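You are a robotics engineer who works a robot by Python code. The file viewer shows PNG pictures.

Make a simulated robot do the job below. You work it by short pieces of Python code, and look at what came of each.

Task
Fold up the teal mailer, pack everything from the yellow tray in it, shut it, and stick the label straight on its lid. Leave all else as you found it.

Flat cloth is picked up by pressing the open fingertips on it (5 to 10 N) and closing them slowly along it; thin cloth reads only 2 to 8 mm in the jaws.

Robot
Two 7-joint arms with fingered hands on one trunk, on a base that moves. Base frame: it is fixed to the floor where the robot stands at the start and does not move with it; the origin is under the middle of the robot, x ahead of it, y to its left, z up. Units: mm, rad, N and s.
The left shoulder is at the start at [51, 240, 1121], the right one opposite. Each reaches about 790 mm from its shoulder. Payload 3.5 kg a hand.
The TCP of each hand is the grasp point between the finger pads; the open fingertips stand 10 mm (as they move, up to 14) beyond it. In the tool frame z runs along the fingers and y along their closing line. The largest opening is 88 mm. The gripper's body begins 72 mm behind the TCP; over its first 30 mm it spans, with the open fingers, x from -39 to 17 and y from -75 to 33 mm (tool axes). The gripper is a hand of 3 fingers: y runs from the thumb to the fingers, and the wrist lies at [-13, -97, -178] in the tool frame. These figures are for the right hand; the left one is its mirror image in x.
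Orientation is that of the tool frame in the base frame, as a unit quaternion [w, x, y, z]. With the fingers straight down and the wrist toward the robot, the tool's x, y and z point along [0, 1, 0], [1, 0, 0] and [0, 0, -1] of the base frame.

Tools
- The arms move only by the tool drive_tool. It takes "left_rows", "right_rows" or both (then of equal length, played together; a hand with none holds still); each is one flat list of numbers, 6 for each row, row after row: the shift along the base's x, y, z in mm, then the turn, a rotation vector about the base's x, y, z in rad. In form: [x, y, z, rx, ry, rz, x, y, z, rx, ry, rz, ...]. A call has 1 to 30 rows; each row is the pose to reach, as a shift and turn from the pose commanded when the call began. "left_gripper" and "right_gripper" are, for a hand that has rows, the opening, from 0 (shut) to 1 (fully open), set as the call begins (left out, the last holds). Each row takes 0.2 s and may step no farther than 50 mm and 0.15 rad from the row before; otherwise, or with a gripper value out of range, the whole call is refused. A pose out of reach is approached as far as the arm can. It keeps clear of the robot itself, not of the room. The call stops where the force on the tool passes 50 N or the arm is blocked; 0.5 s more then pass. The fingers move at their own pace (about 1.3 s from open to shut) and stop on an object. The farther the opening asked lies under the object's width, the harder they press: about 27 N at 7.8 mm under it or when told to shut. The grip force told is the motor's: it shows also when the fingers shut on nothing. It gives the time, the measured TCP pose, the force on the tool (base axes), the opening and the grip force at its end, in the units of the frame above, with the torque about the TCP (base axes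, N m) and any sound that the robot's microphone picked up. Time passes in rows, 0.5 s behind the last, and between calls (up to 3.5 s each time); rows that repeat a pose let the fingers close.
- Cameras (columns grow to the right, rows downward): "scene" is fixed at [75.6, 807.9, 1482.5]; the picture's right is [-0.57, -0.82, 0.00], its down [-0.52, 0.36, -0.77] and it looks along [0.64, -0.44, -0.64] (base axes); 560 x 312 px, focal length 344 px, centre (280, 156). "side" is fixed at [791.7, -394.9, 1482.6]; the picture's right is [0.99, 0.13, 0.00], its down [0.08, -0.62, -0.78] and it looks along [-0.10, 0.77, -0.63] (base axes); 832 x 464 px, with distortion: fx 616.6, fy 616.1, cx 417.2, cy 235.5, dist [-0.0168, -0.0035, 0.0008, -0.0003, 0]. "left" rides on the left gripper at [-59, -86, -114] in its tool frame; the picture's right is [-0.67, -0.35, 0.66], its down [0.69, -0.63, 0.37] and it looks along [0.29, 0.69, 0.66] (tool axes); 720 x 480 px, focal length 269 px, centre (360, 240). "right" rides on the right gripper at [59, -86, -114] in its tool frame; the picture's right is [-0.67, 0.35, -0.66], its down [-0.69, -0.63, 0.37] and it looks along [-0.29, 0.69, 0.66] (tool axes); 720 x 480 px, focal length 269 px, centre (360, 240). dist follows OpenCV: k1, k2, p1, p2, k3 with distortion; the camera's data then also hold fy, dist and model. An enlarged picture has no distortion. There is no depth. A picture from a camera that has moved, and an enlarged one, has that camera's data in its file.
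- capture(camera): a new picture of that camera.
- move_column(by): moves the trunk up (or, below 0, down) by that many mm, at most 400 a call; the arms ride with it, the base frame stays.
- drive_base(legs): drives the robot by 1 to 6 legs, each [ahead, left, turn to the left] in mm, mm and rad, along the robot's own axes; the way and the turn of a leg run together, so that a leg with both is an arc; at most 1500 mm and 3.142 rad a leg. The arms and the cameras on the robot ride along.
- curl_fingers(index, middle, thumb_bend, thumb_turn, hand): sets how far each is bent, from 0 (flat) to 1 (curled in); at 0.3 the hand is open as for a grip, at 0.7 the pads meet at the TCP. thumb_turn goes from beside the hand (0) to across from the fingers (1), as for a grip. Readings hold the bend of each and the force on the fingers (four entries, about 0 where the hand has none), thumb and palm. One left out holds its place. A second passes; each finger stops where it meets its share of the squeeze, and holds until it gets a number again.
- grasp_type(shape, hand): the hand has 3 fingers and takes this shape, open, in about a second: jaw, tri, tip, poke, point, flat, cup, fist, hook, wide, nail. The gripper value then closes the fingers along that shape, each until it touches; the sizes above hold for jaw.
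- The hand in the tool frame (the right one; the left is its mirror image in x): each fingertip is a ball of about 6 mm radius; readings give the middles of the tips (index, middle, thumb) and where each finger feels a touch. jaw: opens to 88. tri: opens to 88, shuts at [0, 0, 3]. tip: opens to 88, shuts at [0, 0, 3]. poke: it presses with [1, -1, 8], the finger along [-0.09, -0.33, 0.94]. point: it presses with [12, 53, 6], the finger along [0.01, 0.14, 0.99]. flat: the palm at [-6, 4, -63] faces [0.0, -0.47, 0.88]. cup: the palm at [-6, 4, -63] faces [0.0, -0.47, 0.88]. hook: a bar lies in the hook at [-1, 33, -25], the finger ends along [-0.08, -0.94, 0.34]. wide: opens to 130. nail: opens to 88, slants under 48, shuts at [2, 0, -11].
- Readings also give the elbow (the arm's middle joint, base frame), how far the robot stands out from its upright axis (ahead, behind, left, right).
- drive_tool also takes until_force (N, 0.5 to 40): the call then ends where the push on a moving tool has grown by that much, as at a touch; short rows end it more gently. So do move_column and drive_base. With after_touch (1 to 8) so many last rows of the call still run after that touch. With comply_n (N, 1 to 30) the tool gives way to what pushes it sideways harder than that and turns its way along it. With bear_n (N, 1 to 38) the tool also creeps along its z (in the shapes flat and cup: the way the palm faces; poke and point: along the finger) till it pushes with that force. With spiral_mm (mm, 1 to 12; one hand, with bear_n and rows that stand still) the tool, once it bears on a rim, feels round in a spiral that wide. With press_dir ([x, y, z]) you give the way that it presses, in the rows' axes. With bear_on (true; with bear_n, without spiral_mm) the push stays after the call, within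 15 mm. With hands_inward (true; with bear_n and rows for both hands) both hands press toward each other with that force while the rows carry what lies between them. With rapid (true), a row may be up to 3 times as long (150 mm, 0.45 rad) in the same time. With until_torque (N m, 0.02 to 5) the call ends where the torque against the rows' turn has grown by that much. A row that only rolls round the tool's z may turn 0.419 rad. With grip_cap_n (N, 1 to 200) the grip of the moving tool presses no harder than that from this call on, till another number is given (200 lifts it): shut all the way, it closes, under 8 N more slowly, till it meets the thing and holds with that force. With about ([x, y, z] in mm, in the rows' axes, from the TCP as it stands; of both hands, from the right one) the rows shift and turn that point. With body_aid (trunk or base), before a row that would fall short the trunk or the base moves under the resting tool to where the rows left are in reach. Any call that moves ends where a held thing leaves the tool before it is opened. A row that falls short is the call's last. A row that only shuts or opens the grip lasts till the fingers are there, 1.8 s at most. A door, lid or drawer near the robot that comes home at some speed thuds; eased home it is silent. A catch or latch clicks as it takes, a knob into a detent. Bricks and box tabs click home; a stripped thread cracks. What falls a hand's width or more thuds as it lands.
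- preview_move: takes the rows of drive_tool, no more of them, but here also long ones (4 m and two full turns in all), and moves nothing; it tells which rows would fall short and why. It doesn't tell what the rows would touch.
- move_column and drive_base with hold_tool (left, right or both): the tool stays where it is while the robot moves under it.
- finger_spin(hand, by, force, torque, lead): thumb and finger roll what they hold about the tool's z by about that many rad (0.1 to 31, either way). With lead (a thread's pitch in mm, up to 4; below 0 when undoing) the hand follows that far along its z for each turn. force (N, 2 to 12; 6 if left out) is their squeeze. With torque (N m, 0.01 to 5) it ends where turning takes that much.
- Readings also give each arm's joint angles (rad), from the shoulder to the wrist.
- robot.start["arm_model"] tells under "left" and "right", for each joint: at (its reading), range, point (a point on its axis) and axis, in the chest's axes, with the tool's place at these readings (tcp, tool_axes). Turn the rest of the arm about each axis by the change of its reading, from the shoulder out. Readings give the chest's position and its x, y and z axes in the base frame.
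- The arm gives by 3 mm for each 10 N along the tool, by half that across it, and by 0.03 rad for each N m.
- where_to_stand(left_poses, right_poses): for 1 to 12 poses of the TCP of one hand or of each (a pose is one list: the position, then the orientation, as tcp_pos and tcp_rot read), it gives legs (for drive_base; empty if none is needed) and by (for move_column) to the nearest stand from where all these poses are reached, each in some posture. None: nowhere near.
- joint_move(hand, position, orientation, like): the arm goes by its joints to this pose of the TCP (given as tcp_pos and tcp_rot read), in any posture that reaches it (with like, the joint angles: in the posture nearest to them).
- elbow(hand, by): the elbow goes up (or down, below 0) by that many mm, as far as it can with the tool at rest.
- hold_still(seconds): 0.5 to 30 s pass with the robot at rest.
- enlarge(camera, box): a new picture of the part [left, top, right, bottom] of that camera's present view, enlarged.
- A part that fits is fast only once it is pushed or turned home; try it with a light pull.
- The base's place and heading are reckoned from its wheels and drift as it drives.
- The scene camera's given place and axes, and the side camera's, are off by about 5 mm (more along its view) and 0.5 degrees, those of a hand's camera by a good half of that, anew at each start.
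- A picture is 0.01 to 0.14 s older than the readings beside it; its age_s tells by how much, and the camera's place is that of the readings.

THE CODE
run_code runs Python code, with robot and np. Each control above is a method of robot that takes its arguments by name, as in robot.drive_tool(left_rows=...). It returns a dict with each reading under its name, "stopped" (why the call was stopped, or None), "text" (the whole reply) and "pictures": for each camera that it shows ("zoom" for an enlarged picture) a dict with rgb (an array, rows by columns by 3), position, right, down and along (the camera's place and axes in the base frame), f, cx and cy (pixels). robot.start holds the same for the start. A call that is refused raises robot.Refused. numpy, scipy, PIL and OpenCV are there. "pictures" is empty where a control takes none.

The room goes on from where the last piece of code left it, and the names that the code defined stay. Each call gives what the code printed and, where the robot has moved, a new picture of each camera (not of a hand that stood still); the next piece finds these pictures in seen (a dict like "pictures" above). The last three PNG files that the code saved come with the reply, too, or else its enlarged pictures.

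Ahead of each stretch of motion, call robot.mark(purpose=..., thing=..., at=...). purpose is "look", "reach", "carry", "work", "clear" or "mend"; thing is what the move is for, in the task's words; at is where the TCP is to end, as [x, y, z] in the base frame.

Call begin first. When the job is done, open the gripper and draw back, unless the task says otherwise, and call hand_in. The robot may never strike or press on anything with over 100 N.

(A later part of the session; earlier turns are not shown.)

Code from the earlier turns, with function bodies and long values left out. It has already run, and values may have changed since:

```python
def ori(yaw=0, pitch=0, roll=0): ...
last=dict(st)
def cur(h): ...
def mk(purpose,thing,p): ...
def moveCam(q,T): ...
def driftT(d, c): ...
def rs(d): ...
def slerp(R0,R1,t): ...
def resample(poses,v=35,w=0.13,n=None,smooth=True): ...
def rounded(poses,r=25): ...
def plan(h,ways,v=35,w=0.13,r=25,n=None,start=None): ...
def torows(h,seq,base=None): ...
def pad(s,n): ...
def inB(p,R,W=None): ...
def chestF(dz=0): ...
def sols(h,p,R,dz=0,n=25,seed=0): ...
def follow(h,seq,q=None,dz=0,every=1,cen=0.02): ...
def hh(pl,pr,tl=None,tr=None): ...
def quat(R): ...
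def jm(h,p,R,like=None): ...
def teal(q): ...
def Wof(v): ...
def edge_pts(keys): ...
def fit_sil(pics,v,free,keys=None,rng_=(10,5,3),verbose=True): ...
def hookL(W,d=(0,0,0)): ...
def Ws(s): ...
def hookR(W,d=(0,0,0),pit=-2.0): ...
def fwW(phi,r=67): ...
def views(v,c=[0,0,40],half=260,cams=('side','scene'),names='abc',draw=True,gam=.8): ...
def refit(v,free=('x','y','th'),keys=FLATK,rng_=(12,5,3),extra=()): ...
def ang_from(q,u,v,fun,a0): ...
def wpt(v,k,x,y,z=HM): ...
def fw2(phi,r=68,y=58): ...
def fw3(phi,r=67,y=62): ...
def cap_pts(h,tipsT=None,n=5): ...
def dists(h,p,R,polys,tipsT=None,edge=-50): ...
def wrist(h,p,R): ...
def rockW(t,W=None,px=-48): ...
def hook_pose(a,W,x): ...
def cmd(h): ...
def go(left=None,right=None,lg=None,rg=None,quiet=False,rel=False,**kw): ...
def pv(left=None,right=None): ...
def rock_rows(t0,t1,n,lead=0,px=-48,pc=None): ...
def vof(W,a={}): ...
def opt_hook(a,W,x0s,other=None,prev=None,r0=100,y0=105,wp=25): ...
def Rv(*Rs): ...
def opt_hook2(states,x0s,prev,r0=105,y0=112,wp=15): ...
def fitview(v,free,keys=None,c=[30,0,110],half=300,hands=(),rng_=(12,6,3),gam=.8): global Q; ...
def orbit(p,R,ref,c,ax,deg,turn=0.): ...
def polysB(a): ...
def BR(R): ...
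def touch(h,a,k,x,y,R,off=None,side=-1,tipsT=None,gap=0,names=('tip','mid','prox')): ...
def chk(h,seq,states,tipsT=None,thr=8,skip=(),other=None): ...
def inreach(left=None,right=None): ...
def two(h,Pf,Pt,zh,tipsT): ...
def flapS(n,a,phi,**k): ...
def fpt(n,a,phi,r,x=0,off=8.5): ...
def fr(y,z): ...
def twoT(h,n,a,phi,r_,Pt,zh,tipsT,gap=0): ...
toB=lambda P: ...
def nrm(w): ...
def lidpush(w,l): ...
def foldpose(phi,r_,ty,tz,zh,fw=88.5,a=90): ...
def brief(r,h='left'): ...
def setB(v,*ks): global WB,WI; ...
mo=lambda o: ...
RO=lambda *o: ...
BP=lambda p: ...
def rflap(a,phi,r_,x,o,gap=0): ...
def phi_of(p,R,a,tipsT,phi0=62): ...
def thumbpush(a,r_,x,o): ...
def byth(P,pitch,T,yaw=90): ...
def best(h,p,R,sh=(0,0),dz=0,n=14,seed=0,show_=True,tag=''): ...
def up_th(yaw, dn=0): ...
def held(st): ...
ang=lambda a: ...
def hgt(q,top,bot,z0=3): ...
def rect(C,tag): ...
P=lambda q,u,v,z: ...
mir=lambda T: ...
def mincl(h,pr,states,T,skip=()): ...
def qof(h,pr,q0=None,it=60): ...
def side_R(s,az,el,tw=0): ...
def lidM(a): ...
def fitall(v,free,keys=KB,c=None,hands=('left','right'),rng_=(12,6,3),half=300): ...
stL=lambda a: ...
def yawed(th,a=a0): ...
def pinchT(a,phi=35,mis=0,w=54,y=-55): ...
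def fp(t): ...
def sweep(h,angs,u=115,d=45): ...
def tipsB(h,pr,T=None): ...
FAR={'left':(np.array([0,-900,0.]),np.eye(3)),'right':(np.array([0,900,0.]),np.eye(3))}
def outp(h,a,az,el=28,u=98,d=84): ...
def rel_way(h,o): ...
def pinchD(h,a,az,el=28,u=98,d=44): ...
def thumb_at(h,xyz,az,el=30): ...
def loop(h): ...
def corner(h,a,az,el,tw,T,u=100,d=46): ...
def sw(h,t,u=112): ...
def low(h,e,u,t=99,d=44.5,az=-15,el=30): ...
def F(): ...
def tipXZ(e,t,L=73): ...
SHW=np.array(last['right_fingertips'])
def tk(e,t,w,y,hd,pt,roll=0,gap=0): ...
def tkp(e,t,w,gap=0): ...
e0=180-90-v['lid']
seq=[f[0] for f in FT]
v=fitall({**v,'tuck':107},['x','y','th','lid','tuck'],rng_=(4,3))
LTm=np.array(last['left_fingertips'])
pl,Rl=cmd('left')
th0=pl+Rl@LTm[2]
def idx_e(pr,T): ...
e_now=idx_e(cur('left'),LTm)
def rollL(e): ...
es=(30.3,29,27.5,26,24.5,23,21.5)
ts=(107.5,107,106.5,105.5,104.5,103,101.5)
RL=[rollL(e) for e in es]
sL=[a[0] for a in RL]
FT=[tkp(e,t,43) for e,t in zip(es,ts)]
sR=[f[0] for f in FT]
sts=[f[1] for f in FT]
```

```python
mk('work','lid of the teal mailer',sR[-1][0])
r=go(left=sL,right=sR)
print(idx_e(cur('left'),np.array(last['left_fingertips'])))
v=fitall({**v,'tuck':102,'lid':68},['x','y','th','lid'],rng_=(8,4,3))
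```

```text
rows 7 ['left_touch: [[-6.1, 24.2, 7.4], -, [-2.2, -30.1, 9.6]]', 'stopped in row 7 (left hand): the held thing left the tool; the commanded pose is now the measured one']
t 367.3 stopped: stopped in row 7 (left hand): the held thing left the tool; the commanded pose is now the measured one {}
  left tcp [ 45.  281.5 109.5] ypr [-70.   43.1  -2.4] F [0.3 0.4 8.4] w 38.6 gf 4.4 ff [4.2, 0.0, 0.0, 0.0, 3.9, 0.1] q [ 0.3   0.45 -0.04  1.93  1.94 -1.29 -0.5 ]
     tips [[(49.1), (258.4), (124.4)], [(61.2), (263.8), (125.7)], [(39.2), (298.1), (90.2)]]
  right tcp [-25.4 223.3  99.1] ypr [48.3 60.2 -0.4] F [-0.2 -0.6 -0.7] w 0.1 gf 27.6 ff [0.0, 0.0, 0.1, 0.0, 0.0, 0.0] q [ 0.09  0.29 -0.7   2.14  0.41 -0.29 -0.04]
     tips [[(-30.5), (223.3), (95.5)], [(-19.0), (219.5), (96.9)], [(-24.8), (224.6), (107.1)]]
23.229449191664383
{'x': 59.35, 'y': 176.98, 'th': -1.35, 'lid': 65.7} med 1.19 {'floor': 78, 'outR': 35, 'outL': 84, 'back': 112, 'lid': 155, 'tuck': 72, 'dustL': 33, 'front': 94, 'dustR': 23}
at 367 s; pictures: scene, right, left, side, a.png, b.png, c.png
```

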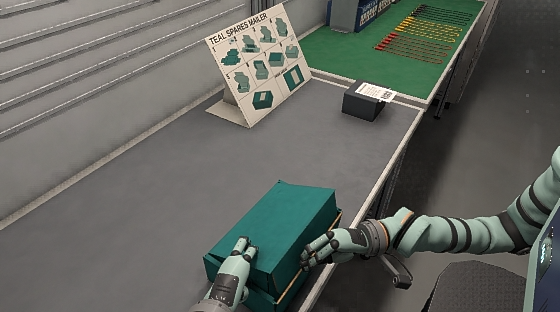

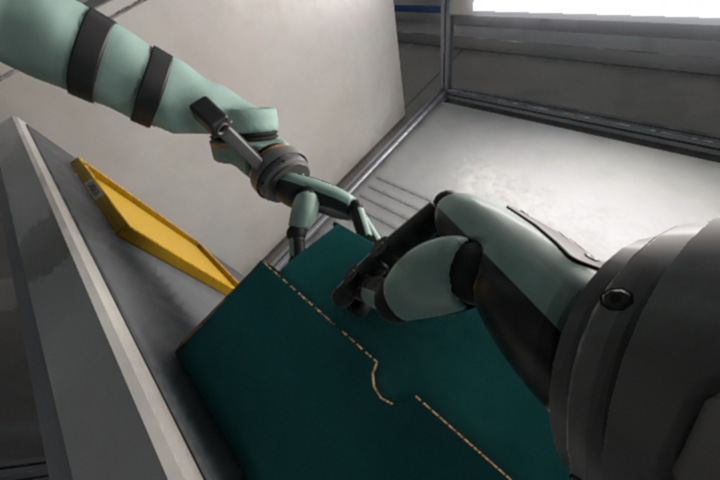

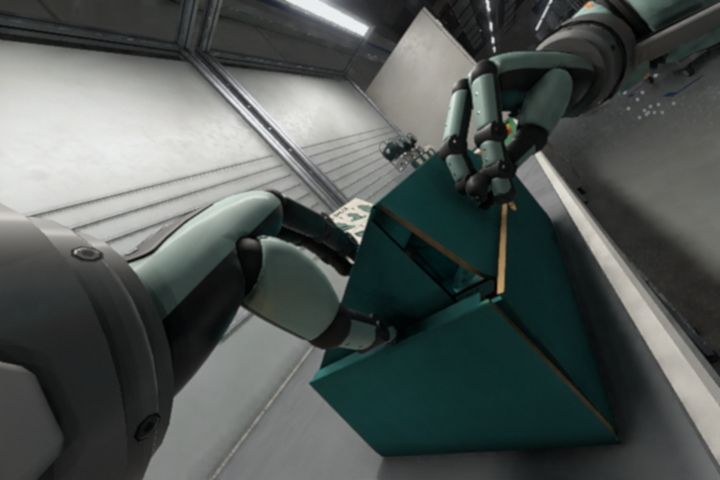

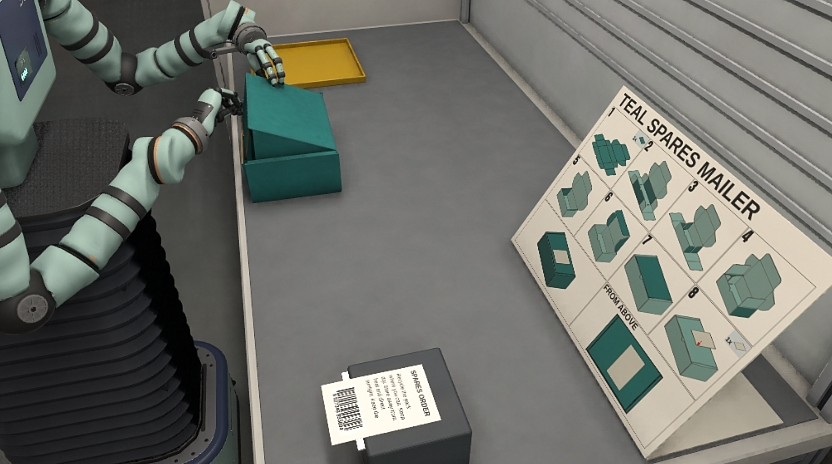

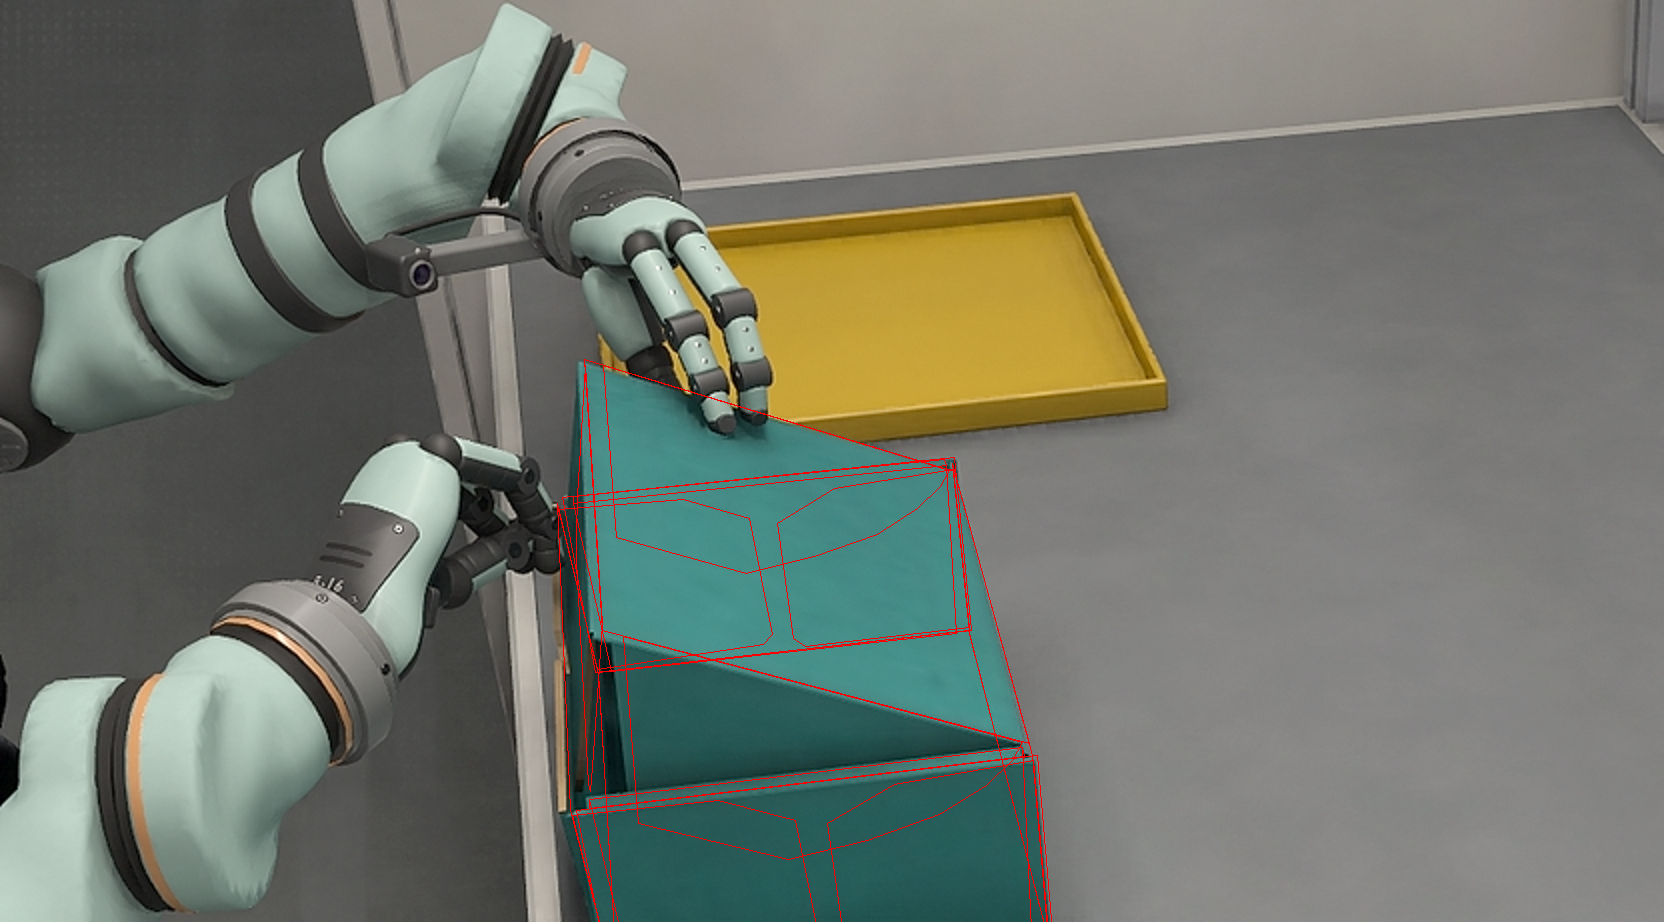

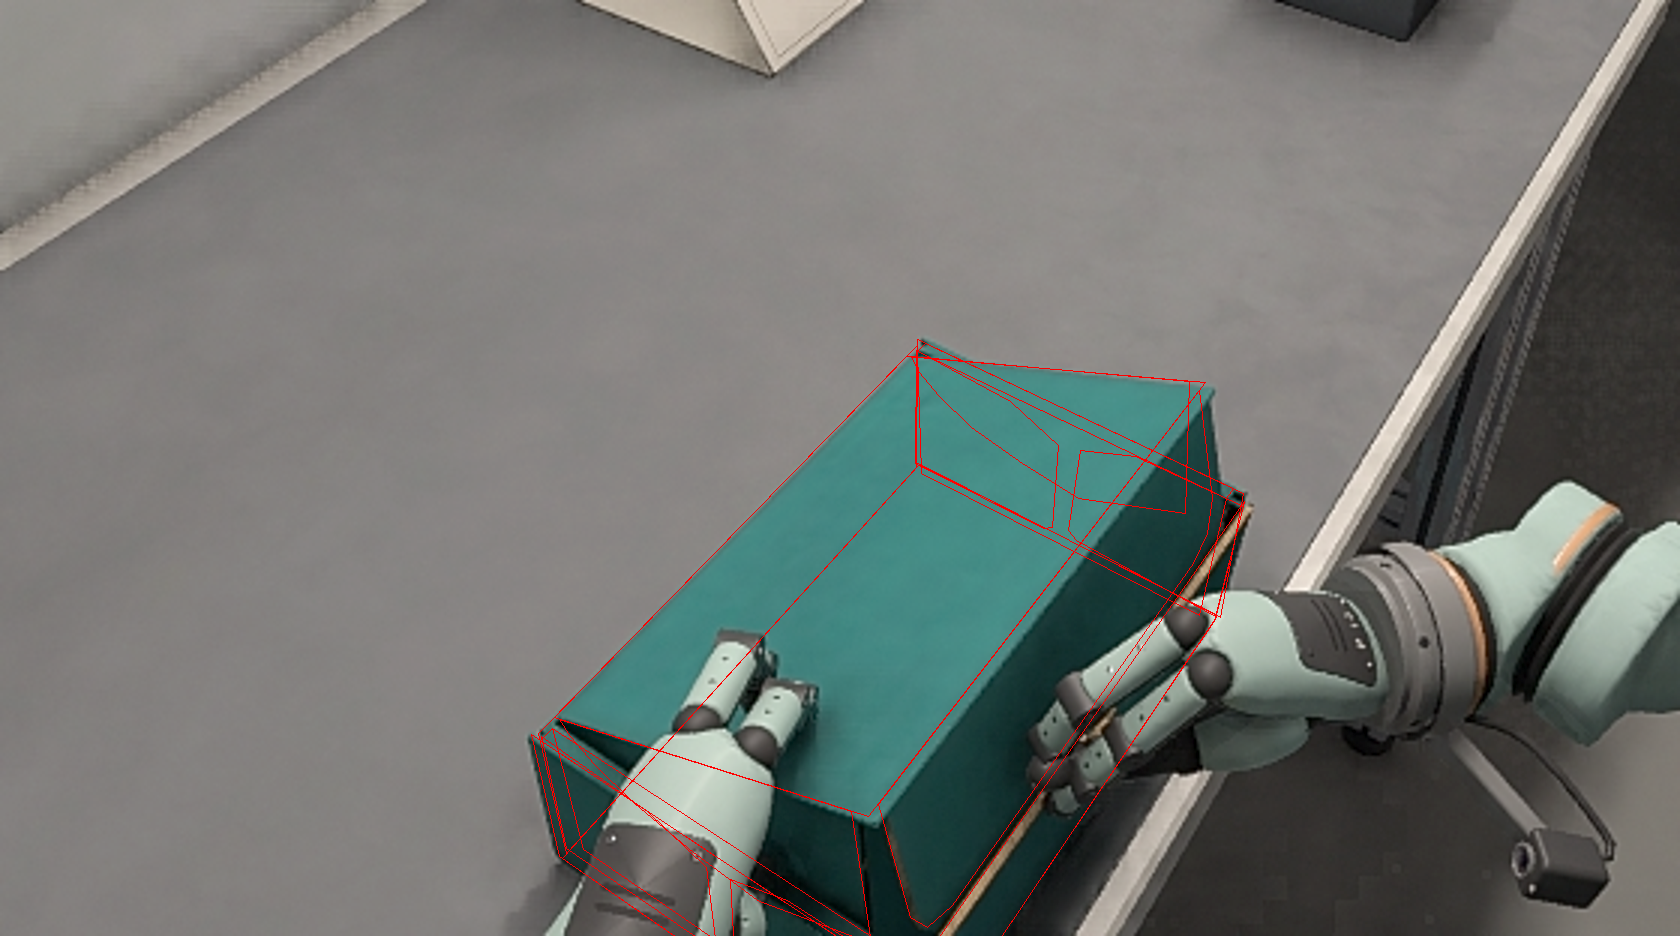

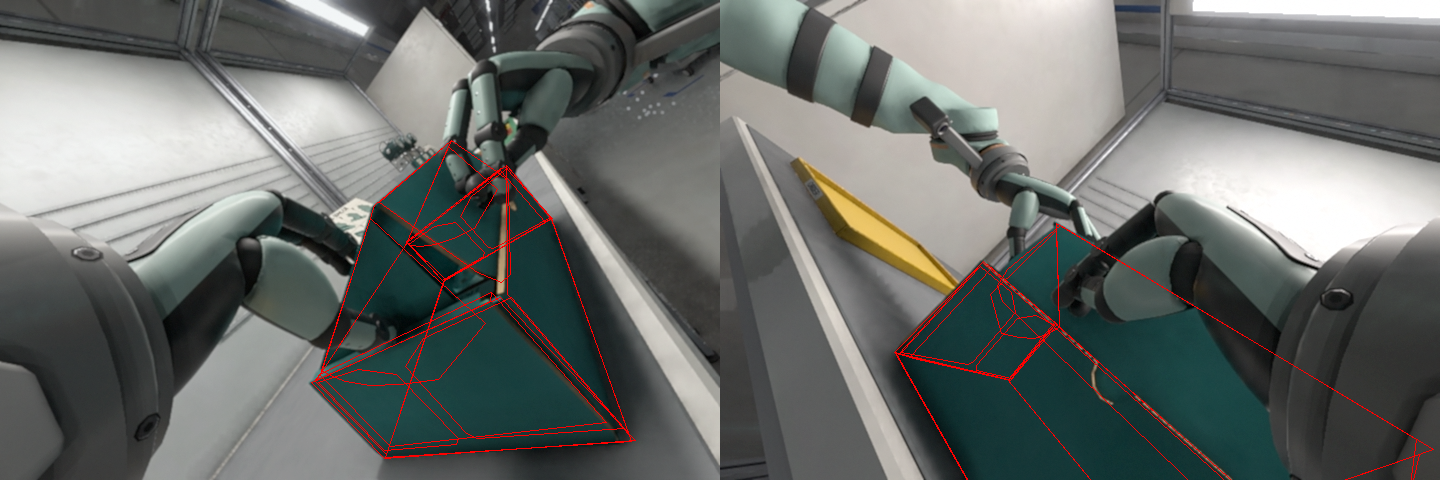

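```python
v.update(x=58.6,y=177.6,th=-1.5,lid=66.5,tuck=100);setB(v,'lid','tuck')
LTm=np.array(last['left_fingertips']);print(tipsB('left',cur('left'),LTm).round(1),tipsB('right',cur('right'),np.array(last['right_fingertips'])).round(1))
L48=np.array([[-5,30,2.8],[9,30,3.2],[0,-31,2.]])
def pressL(e,az,u,y,gap=0,el=30):
    a={'lid':90-e,'tuck':90+e*.45};R=lidM(a)[:3,:3]@lidM({'lid':0})[:3,:3].T@BR(side_R(1,az,el,0))
    return touch('left',a,'lid',155+u,y,R,off=L48[0],side=-1,tipsT=L48,gap=gap,names=('tip',)),a
P_=[pressL(e,az,u,y,el=el) for e,az,u,y,el in((22.5,-50,99,81,30),(21.5,-57,100,81,29),(19.5,-63,101,81,28),(16,-66,102,81,27),(12,-67,103,81,26),(8,-67,104,81,25),(4,-67,105,81,24))]
sL=[p_[0] for p_ in P_];sts=[p_[1] for p_ in P_]
chk('left',sL,sts,L48,10,other=FAR['left'])
for pr in sL: print(tipsB('left',pr,L48).round().tolist())
fin=[pressL(e,-67,105,81,el=24) for e in(2,0,-1.5)];chk('left',[f[0] for f in fin],[f[1] for f in fin],L48,10,other=FAR['left'])
p0,R0=cur('right')
sR=plan('right',[(p0+[-14,-22,4],R0),(p0+[-24,-110,14],slerp(R0,ori(10,68),.3))],n=len(sL),r=15)
chk('right',sR,sts,SHW,15,other=sL[-1])
follow('left',sL,every=3);follow('right',sR,every=3);print(inreach(sL+[f[0] for f in fin],sR))
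```

```text
[[-11.6  80.5 124.4]
 [  0.4  86.2 125.7]
 [-22.6 120.   90.2]] [[-90.3  43.3  95.5]
 [-78.6  39.8  96.9]
 [-84.6  44.8 107.1]]
0 [ 47. 285. 109.] [-72.7  36.4   1.3] {'lid:tip0': -0.1, 'outL:ttip': 3.9, 'brL:ttip': 3.9, 'lid:tip1': 5.0, 'inL:ttip': 9.1} 
1 [ 46. 287. 111.] [-76.2  30.5   3.3] {'lid:tip0': -0.1, 'lid:tip1': 5.3, 'outL:ttip': 9.8, 'brL:ttip': 9.8} 
2 [ 46. 288. 110.] [-79.1  25.5   5.7] {'lid:tip0': -0.1, 'lid:tip1': 5.4} 
3 [ 43. 288. 106.] [-80.7  23.3   8.8] {'lid:tip0': -0.1, 'lid:tip1': 5.4} 
4 [ 41. 289. 100.] [-81.4  23.   12. ] {'lid:tip0': -0.1, 'lid:tip1': 5.2} 
5 [ 39. 289.  93.] [-81.7  23.6  15. ] {'lid:tip0': -0.1, 'lid:tip1': 5.0, 'outL:ttip': 9.4, 'brL:ttip': 9.4} 
6 [ 37. 289.  86.] [-81.9  24.2  18. ] {'lid:tip0': -0.1, 'lid:tip1': 4.8, 'outL:ttip': 9.3} 
[[-12.0, 81.0, 124.0], [2.0, 85.0, 124.0], [-22.0, 130.0, 89.0]]
[[-13.0, 81.0, 123.0], [0.0, 85.0, 123.0], [-21.0, 134.0, 93.0]]
[[-16.0, 81.0, 120.0], [-2.0, 84.0, 121.0], [-20.0, 137.0, 95.0]]
[[-19.0, 81.0, 115.0], [-5.0, 83.0, 117.0], [-21.0, 138.0, 92.0]]
[[-22.0, 81.0, 108.0], [-9.0, 83.0, 111.0], [-23.0, 138.0, 87.0]]
[[-25.0, 81.0, 101.0], [-12.0, 83.0, 105.0], [-24.0, 138.0, 80.0]]
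[[-27.0, 81.0, 94.0], [-14.0, 83.0, 98.0], [-24.0, 138.0, 73.0]]
0 [ 37. 289.  83.] [-81.8  24.6  20. ] {'lid:tip0': -0.1, 'lid:tip1': 4.8, 'outL:ttip': 9.3} 
1 [ 37. 289.  79.] [-81.6  24.9  22. ] {'lid:tip0': -0.1, 'lid:tip1': 4.8, 'outL:ttip': 9.3} 
2 [ 37. 289.  77.] [-81.5  25.2  23.5] {'lid:tip0': -0.1, 'lid:tip1': 4.8, 'outL:ttip': 9.3} 
0 [-34. 210. 102.] [48.3 60.2 -0.4] {'tuck:tip1': 6.5, 'tuck:mid1': 9.6, 'tuck:ttip': 13.2, 'front:tip1': 13.5, 'front:ttip': 14.9} 
1 [-40. 194. 104.] [47.3 60.4 -0.4] {'tuck:tip1': 12.2} 
2 [-42. 178. 106.] [45.3 60.8 -0.5] {'tuck:tip1': 14.3} 
3 [-44. 162. 108.] [43.2 61.2 -0.6] {} 
4 [-46. 146. 109.] [41.1 61.6 -0.7] {} 
5 [-48. 130. 111.] [39.  62.1 -0.8] {} 
6 [-49. 113. 113.] [36.8 62.5 -0.8] {} 
   0 [ 0.37  0.54 -0.09  1.92  1.93 -1.34 -0.46] m 0.59 err 0 elb [-245.  554.   79.]
   3 [ 0.5   0.71 -0.25  1.95  1.91 -1.38 -0.44] m 0.56 err 0 elb [-212.  587.  121.]
   6 [ 0.4   0.71 -0.26  2.01  1.81 -1.25 -0.65] m 0.5 err 0 elb [-238.  592.  110.]
   0 [ 0.08  0.33 -0.69  2.18  0.4  -0.28 -0.01] m 0.33 err 0 elb [-353. -148.   30.]
   3 [-0.05  0.4  -0.62  2.29  0.34 -0.24  0.01] m 0.23 err 0 elb [-392. -170.   38.]
   6 [-0.18  0.44 -0.52  2.36  0.29 -0.17  0.03] m 0.15 err 0 elb [-432. -181.   48.]
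preview 10 ['every row is in reach']
True
at 367 s; pictures: scene, side
```

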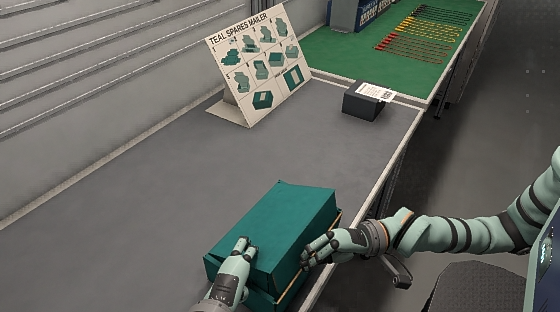

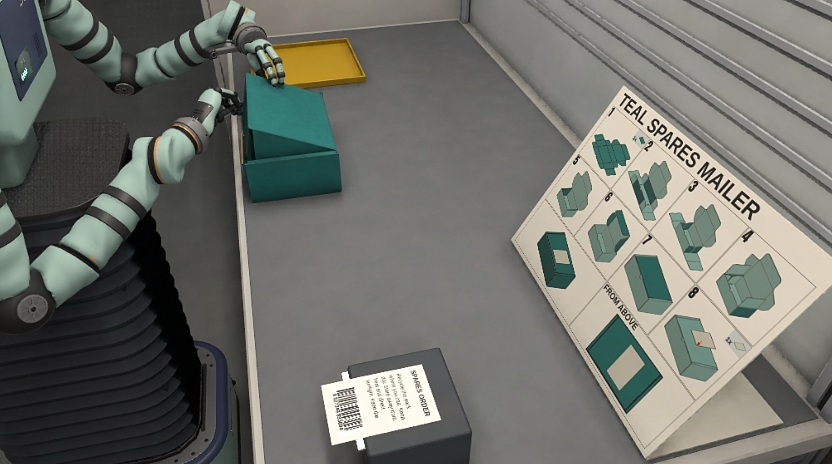

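```python
mk('work','lid of the teal mailer',fin[1][0][0])
r=go(left=sL,right=sR,lg=0.55,rg=0.2)
v=fitall({**v,'tuck':92,'lid':85},['x','y','th','lid'],rng_=(8,4,3))
```

```text
rows 7 ['left_touch: [[-8.2, 33.3, 10.8], -, -]']
t 369.6 stopped: None {}
  left tcp [ 36.7 287.2  87.7] ypr [-81.9  24.4  18. ] F [ 0.8 -1.   2.8] w 49.3 gf 0.1 ff [3.0, 0.0, 0.1, 0.0, 0.0, 0.1] q [ 0.37  0.56 -0.15  2.02  1.79 -1.44 -0.59]
     tips [[(32.2), (257.5), (94.5)], [(45.5), (260.0), (99.5)], [(38.8), (314.3), (73.2)]]
  right tcp [-48.7 115.9 113.4] ypr [36.7 62.4 -0.7] F [-1.1  0.  -0.4] w 12.3 gf 0.1 ff [0.0, 0.0, 0.0, 0.0, 0.0, 0.1] q [-0.19  0.42 -0.52  2.37  0.36 -0.18 -0.05]
     tips [[(-55.1), (117.4), (112.4)], [(-47.5), (105.6), (115.8)], [(-50.8), (114.9), (122.6)]]
{'x': 57.47, 'y': 175.84, 'th': -0.61, 'lid': 84.94} med 1.28 {'floor': 94, 'outR': 71, 'outL': 96, 'back': 101, 'lid': 214, 'tuck': 66, 'dustL': 27, 'front': 130, 'dustR': 27}
at 372 s; pictures: scene, right, left, side, a.png, b.png, c.png
```

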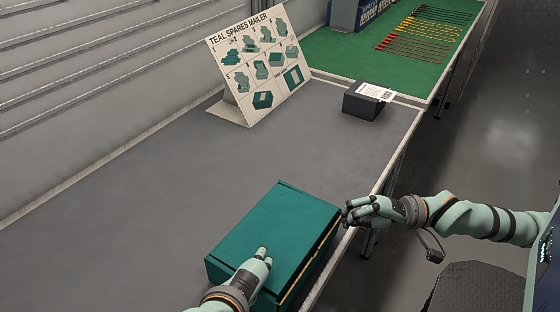

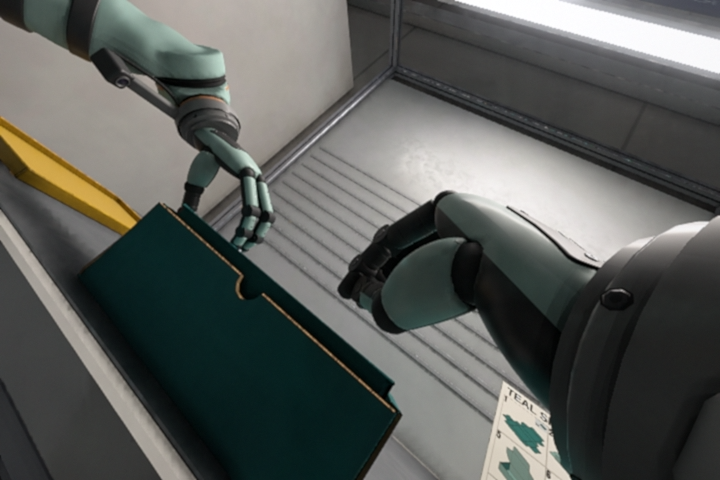

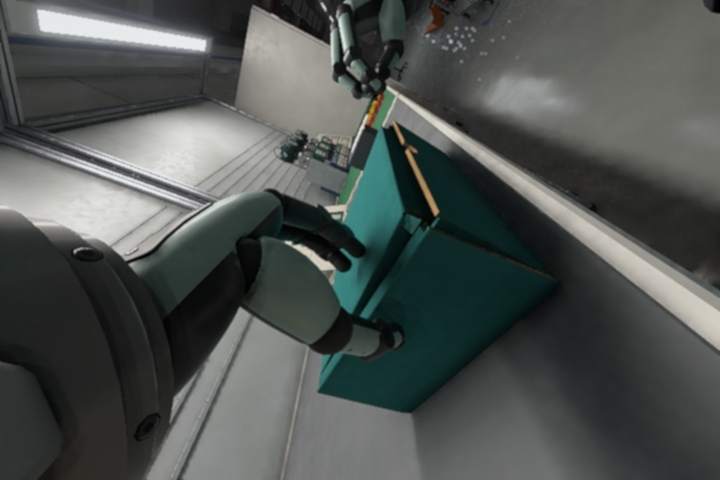

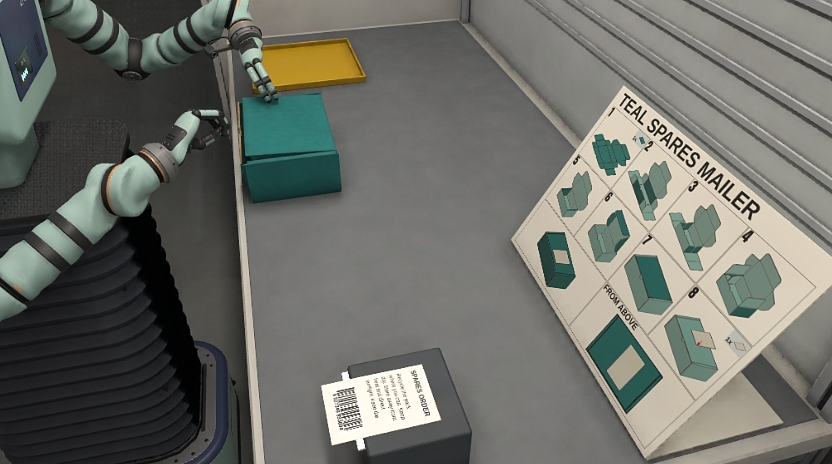

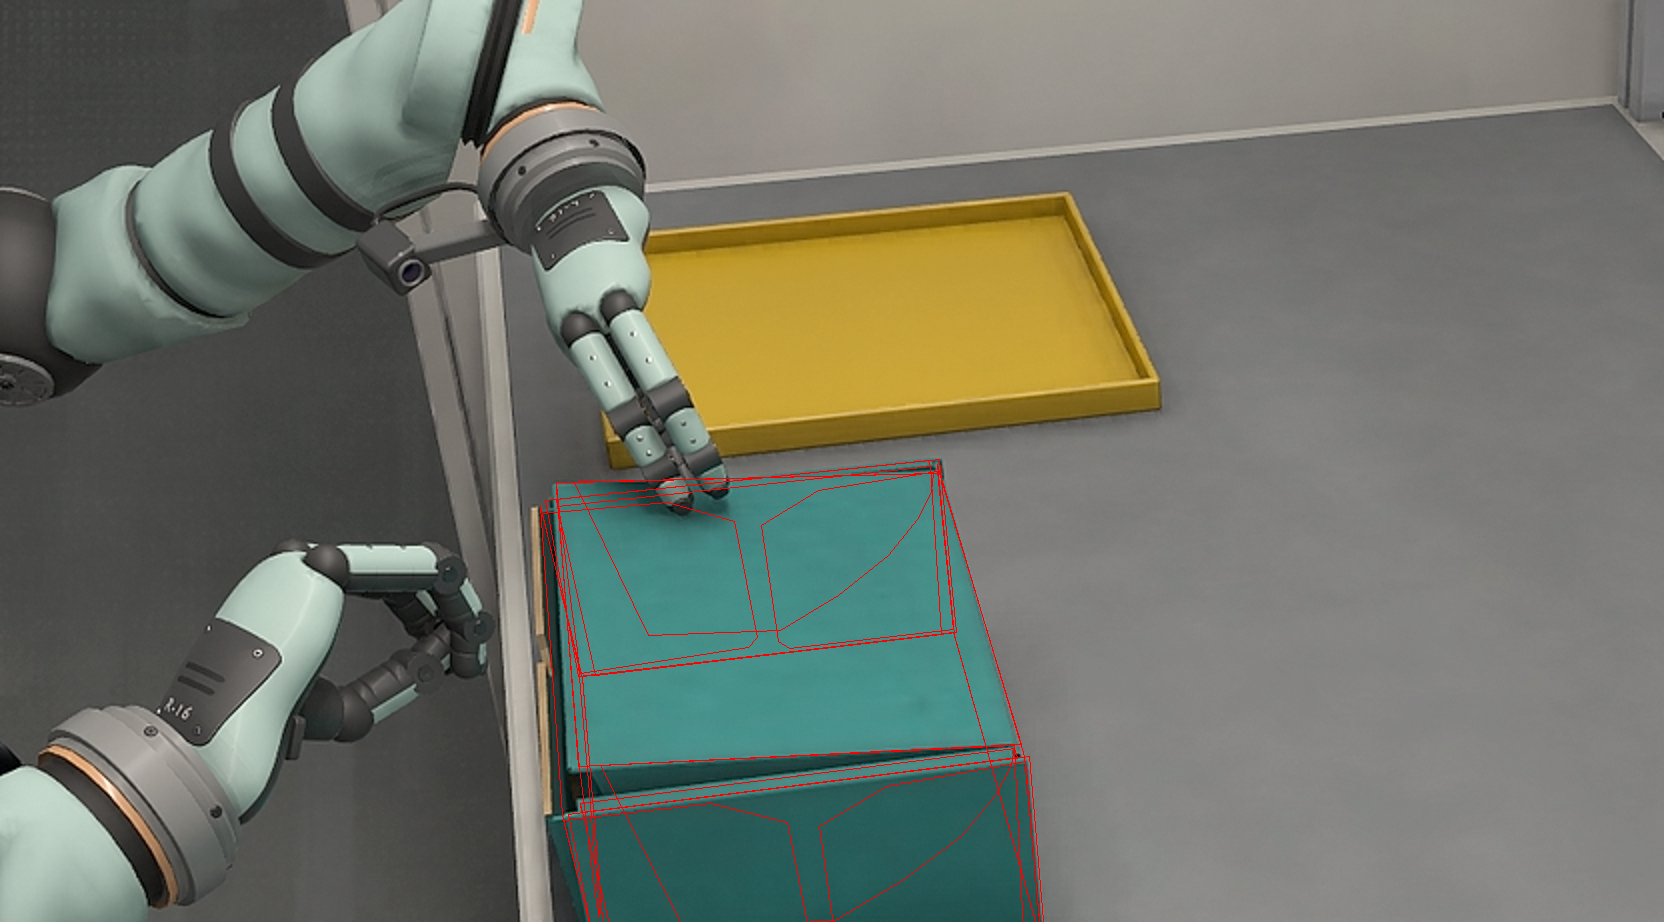

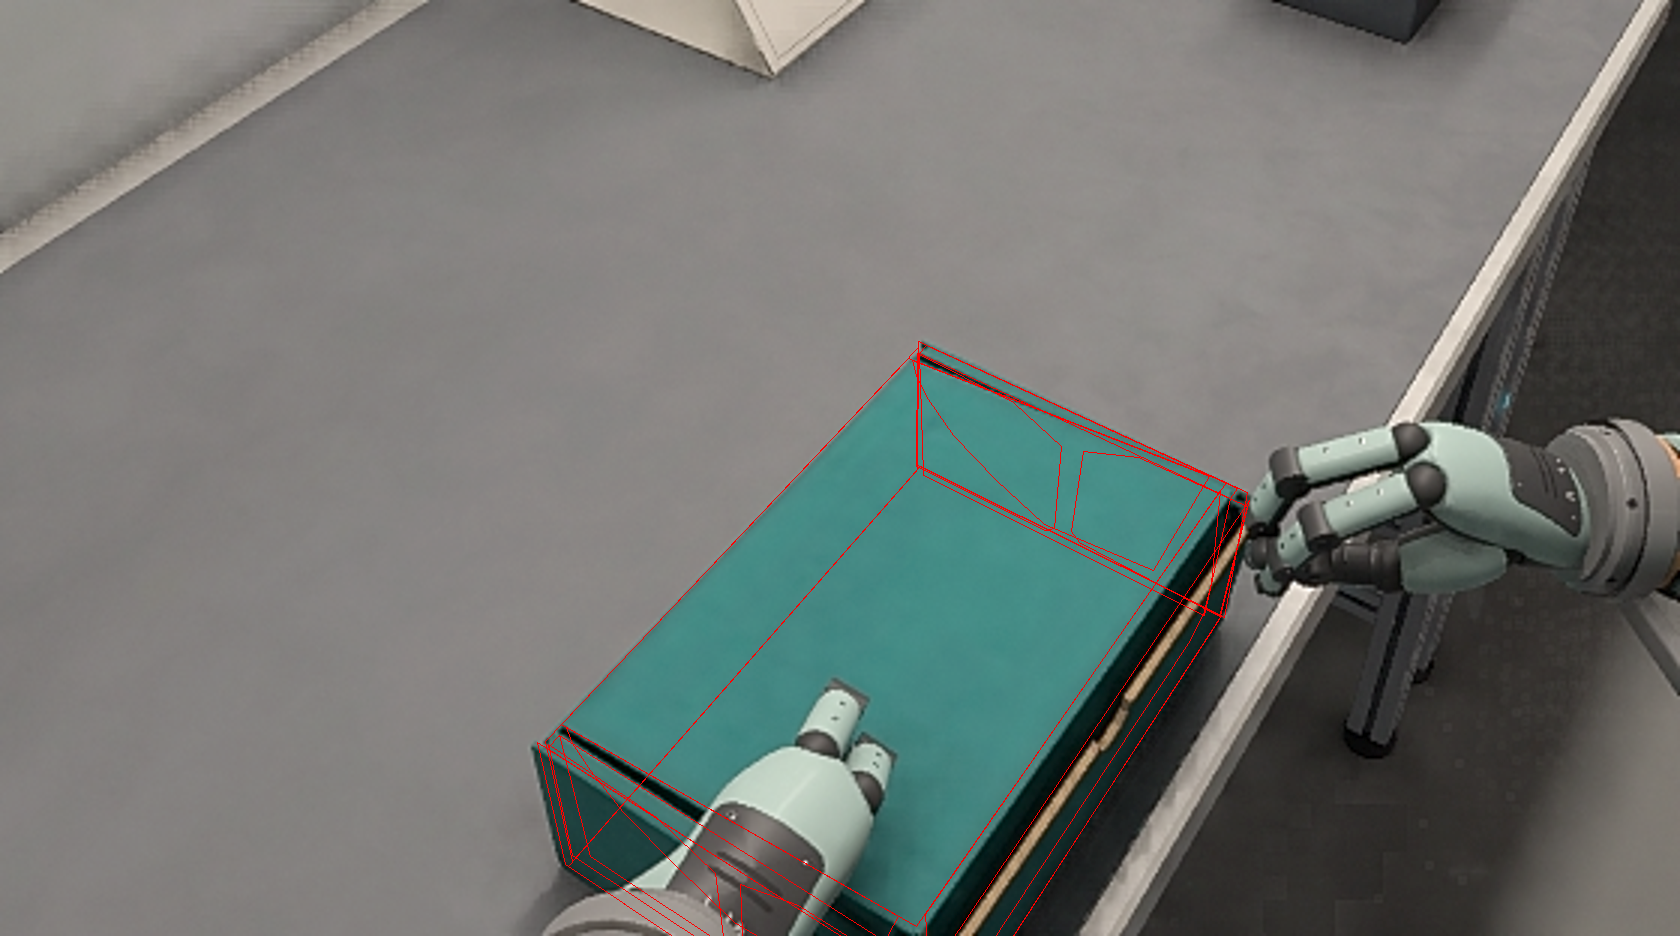

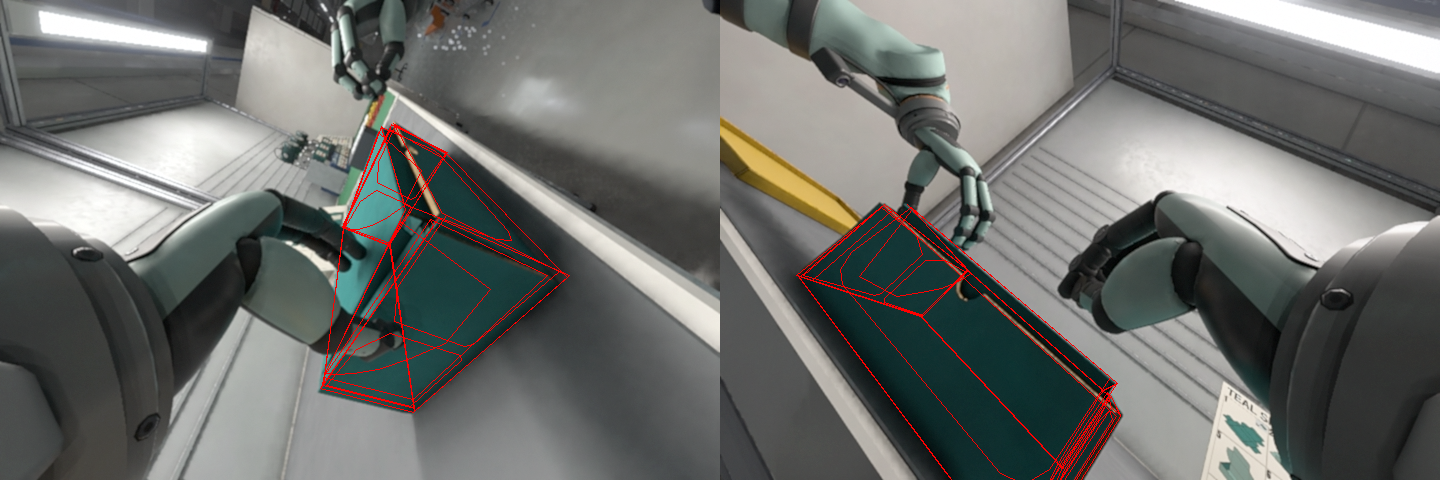

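```python
p,R=cmd('left');rows=[(p+[0,0,-z],R) for z in(4,8,11,13,15,17,19)]
mk('work','lid of the teal mailer',rows[3][0])
r=go(left=rows,until_force=10)
print(tipsB('left',cur('left'),np.array(last['left_fingertips'])).round(1),last['right_fingertips'],last['right_bend'])
v=fitall({**v,'tuck':89,'lid':90},['x','y','th','lid','front'],rng_=(8,4,3))
```

```text
rows 7 ['left_touch: [[-8.0, 32.8, 9.4], -, -]', "stopped in row 7 (left hand): the force on the tool changed by as much as was asked; the commanded pose now lies on the row's line, as far along as the tool got"]
t 376.9 stopped: stopped in row 7 (left hand): the force on the tool changed by as much as was asked; the commanded pose now lies on the row's line, as far along as the tool got {}
  left tcp [ 36.7 288.   75.7] ypr [-82.   24.8  18.1] F [ 1.1 -0.6  5.1] w 50.0 gf 0.0 ff [5.5, 0.0, 0.1, 0.0, 0.1, 0.0] q [ 0.35  0.55 -0.15  2.    1.78 -1.42 -0.64]
     tips [[(32.9), (257.6), (83.2)], [(45.4), (260.8), (87.7)], [(38.9), (315.0), (61.1)]]
  right tcp [-49.  115.6 113. ] ypr [36.9 62.4 -0.6] F [ 0.3  0.1 -0.3] w 12.3 gf 0.1 ff [0.0, 0.0, 0.1, 0.0, 0.1, 0.0] q [-0.19  0.43 -0.52  2.37  0.36 -0.18 -0.05]
     tips [[(-55.5), (117.1), (112.0)], [(-47.8), (105.3), (115.3)], [(-50.4), (114.1), (122.3)]]
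[[-27.7  79.3  83.2]
 [-15.3  82.8  87.7]
 [-23.3 136.8  61.1]] [[5.1, -2.8, -3.4], [-9.0, -0.4, -5.7], [-0.5, 7.3, -6.1]] [0.75, 0.74, 0.79, 1.0]
{'x': 57.98, 'y': 176.14, 'th': -0.93, 'lid': 91.47, 'front': 85.98} med 1.1 {'floor': 114, 'outR': 62, 'outL': 104, 'back': 138, 'lid': 171, 'dustL': 11, 'front': 146, 'tuck': 41, 'dustR': 14}
at 379 s; pictures: scene, left, side, a.png, b.png, c.png
```

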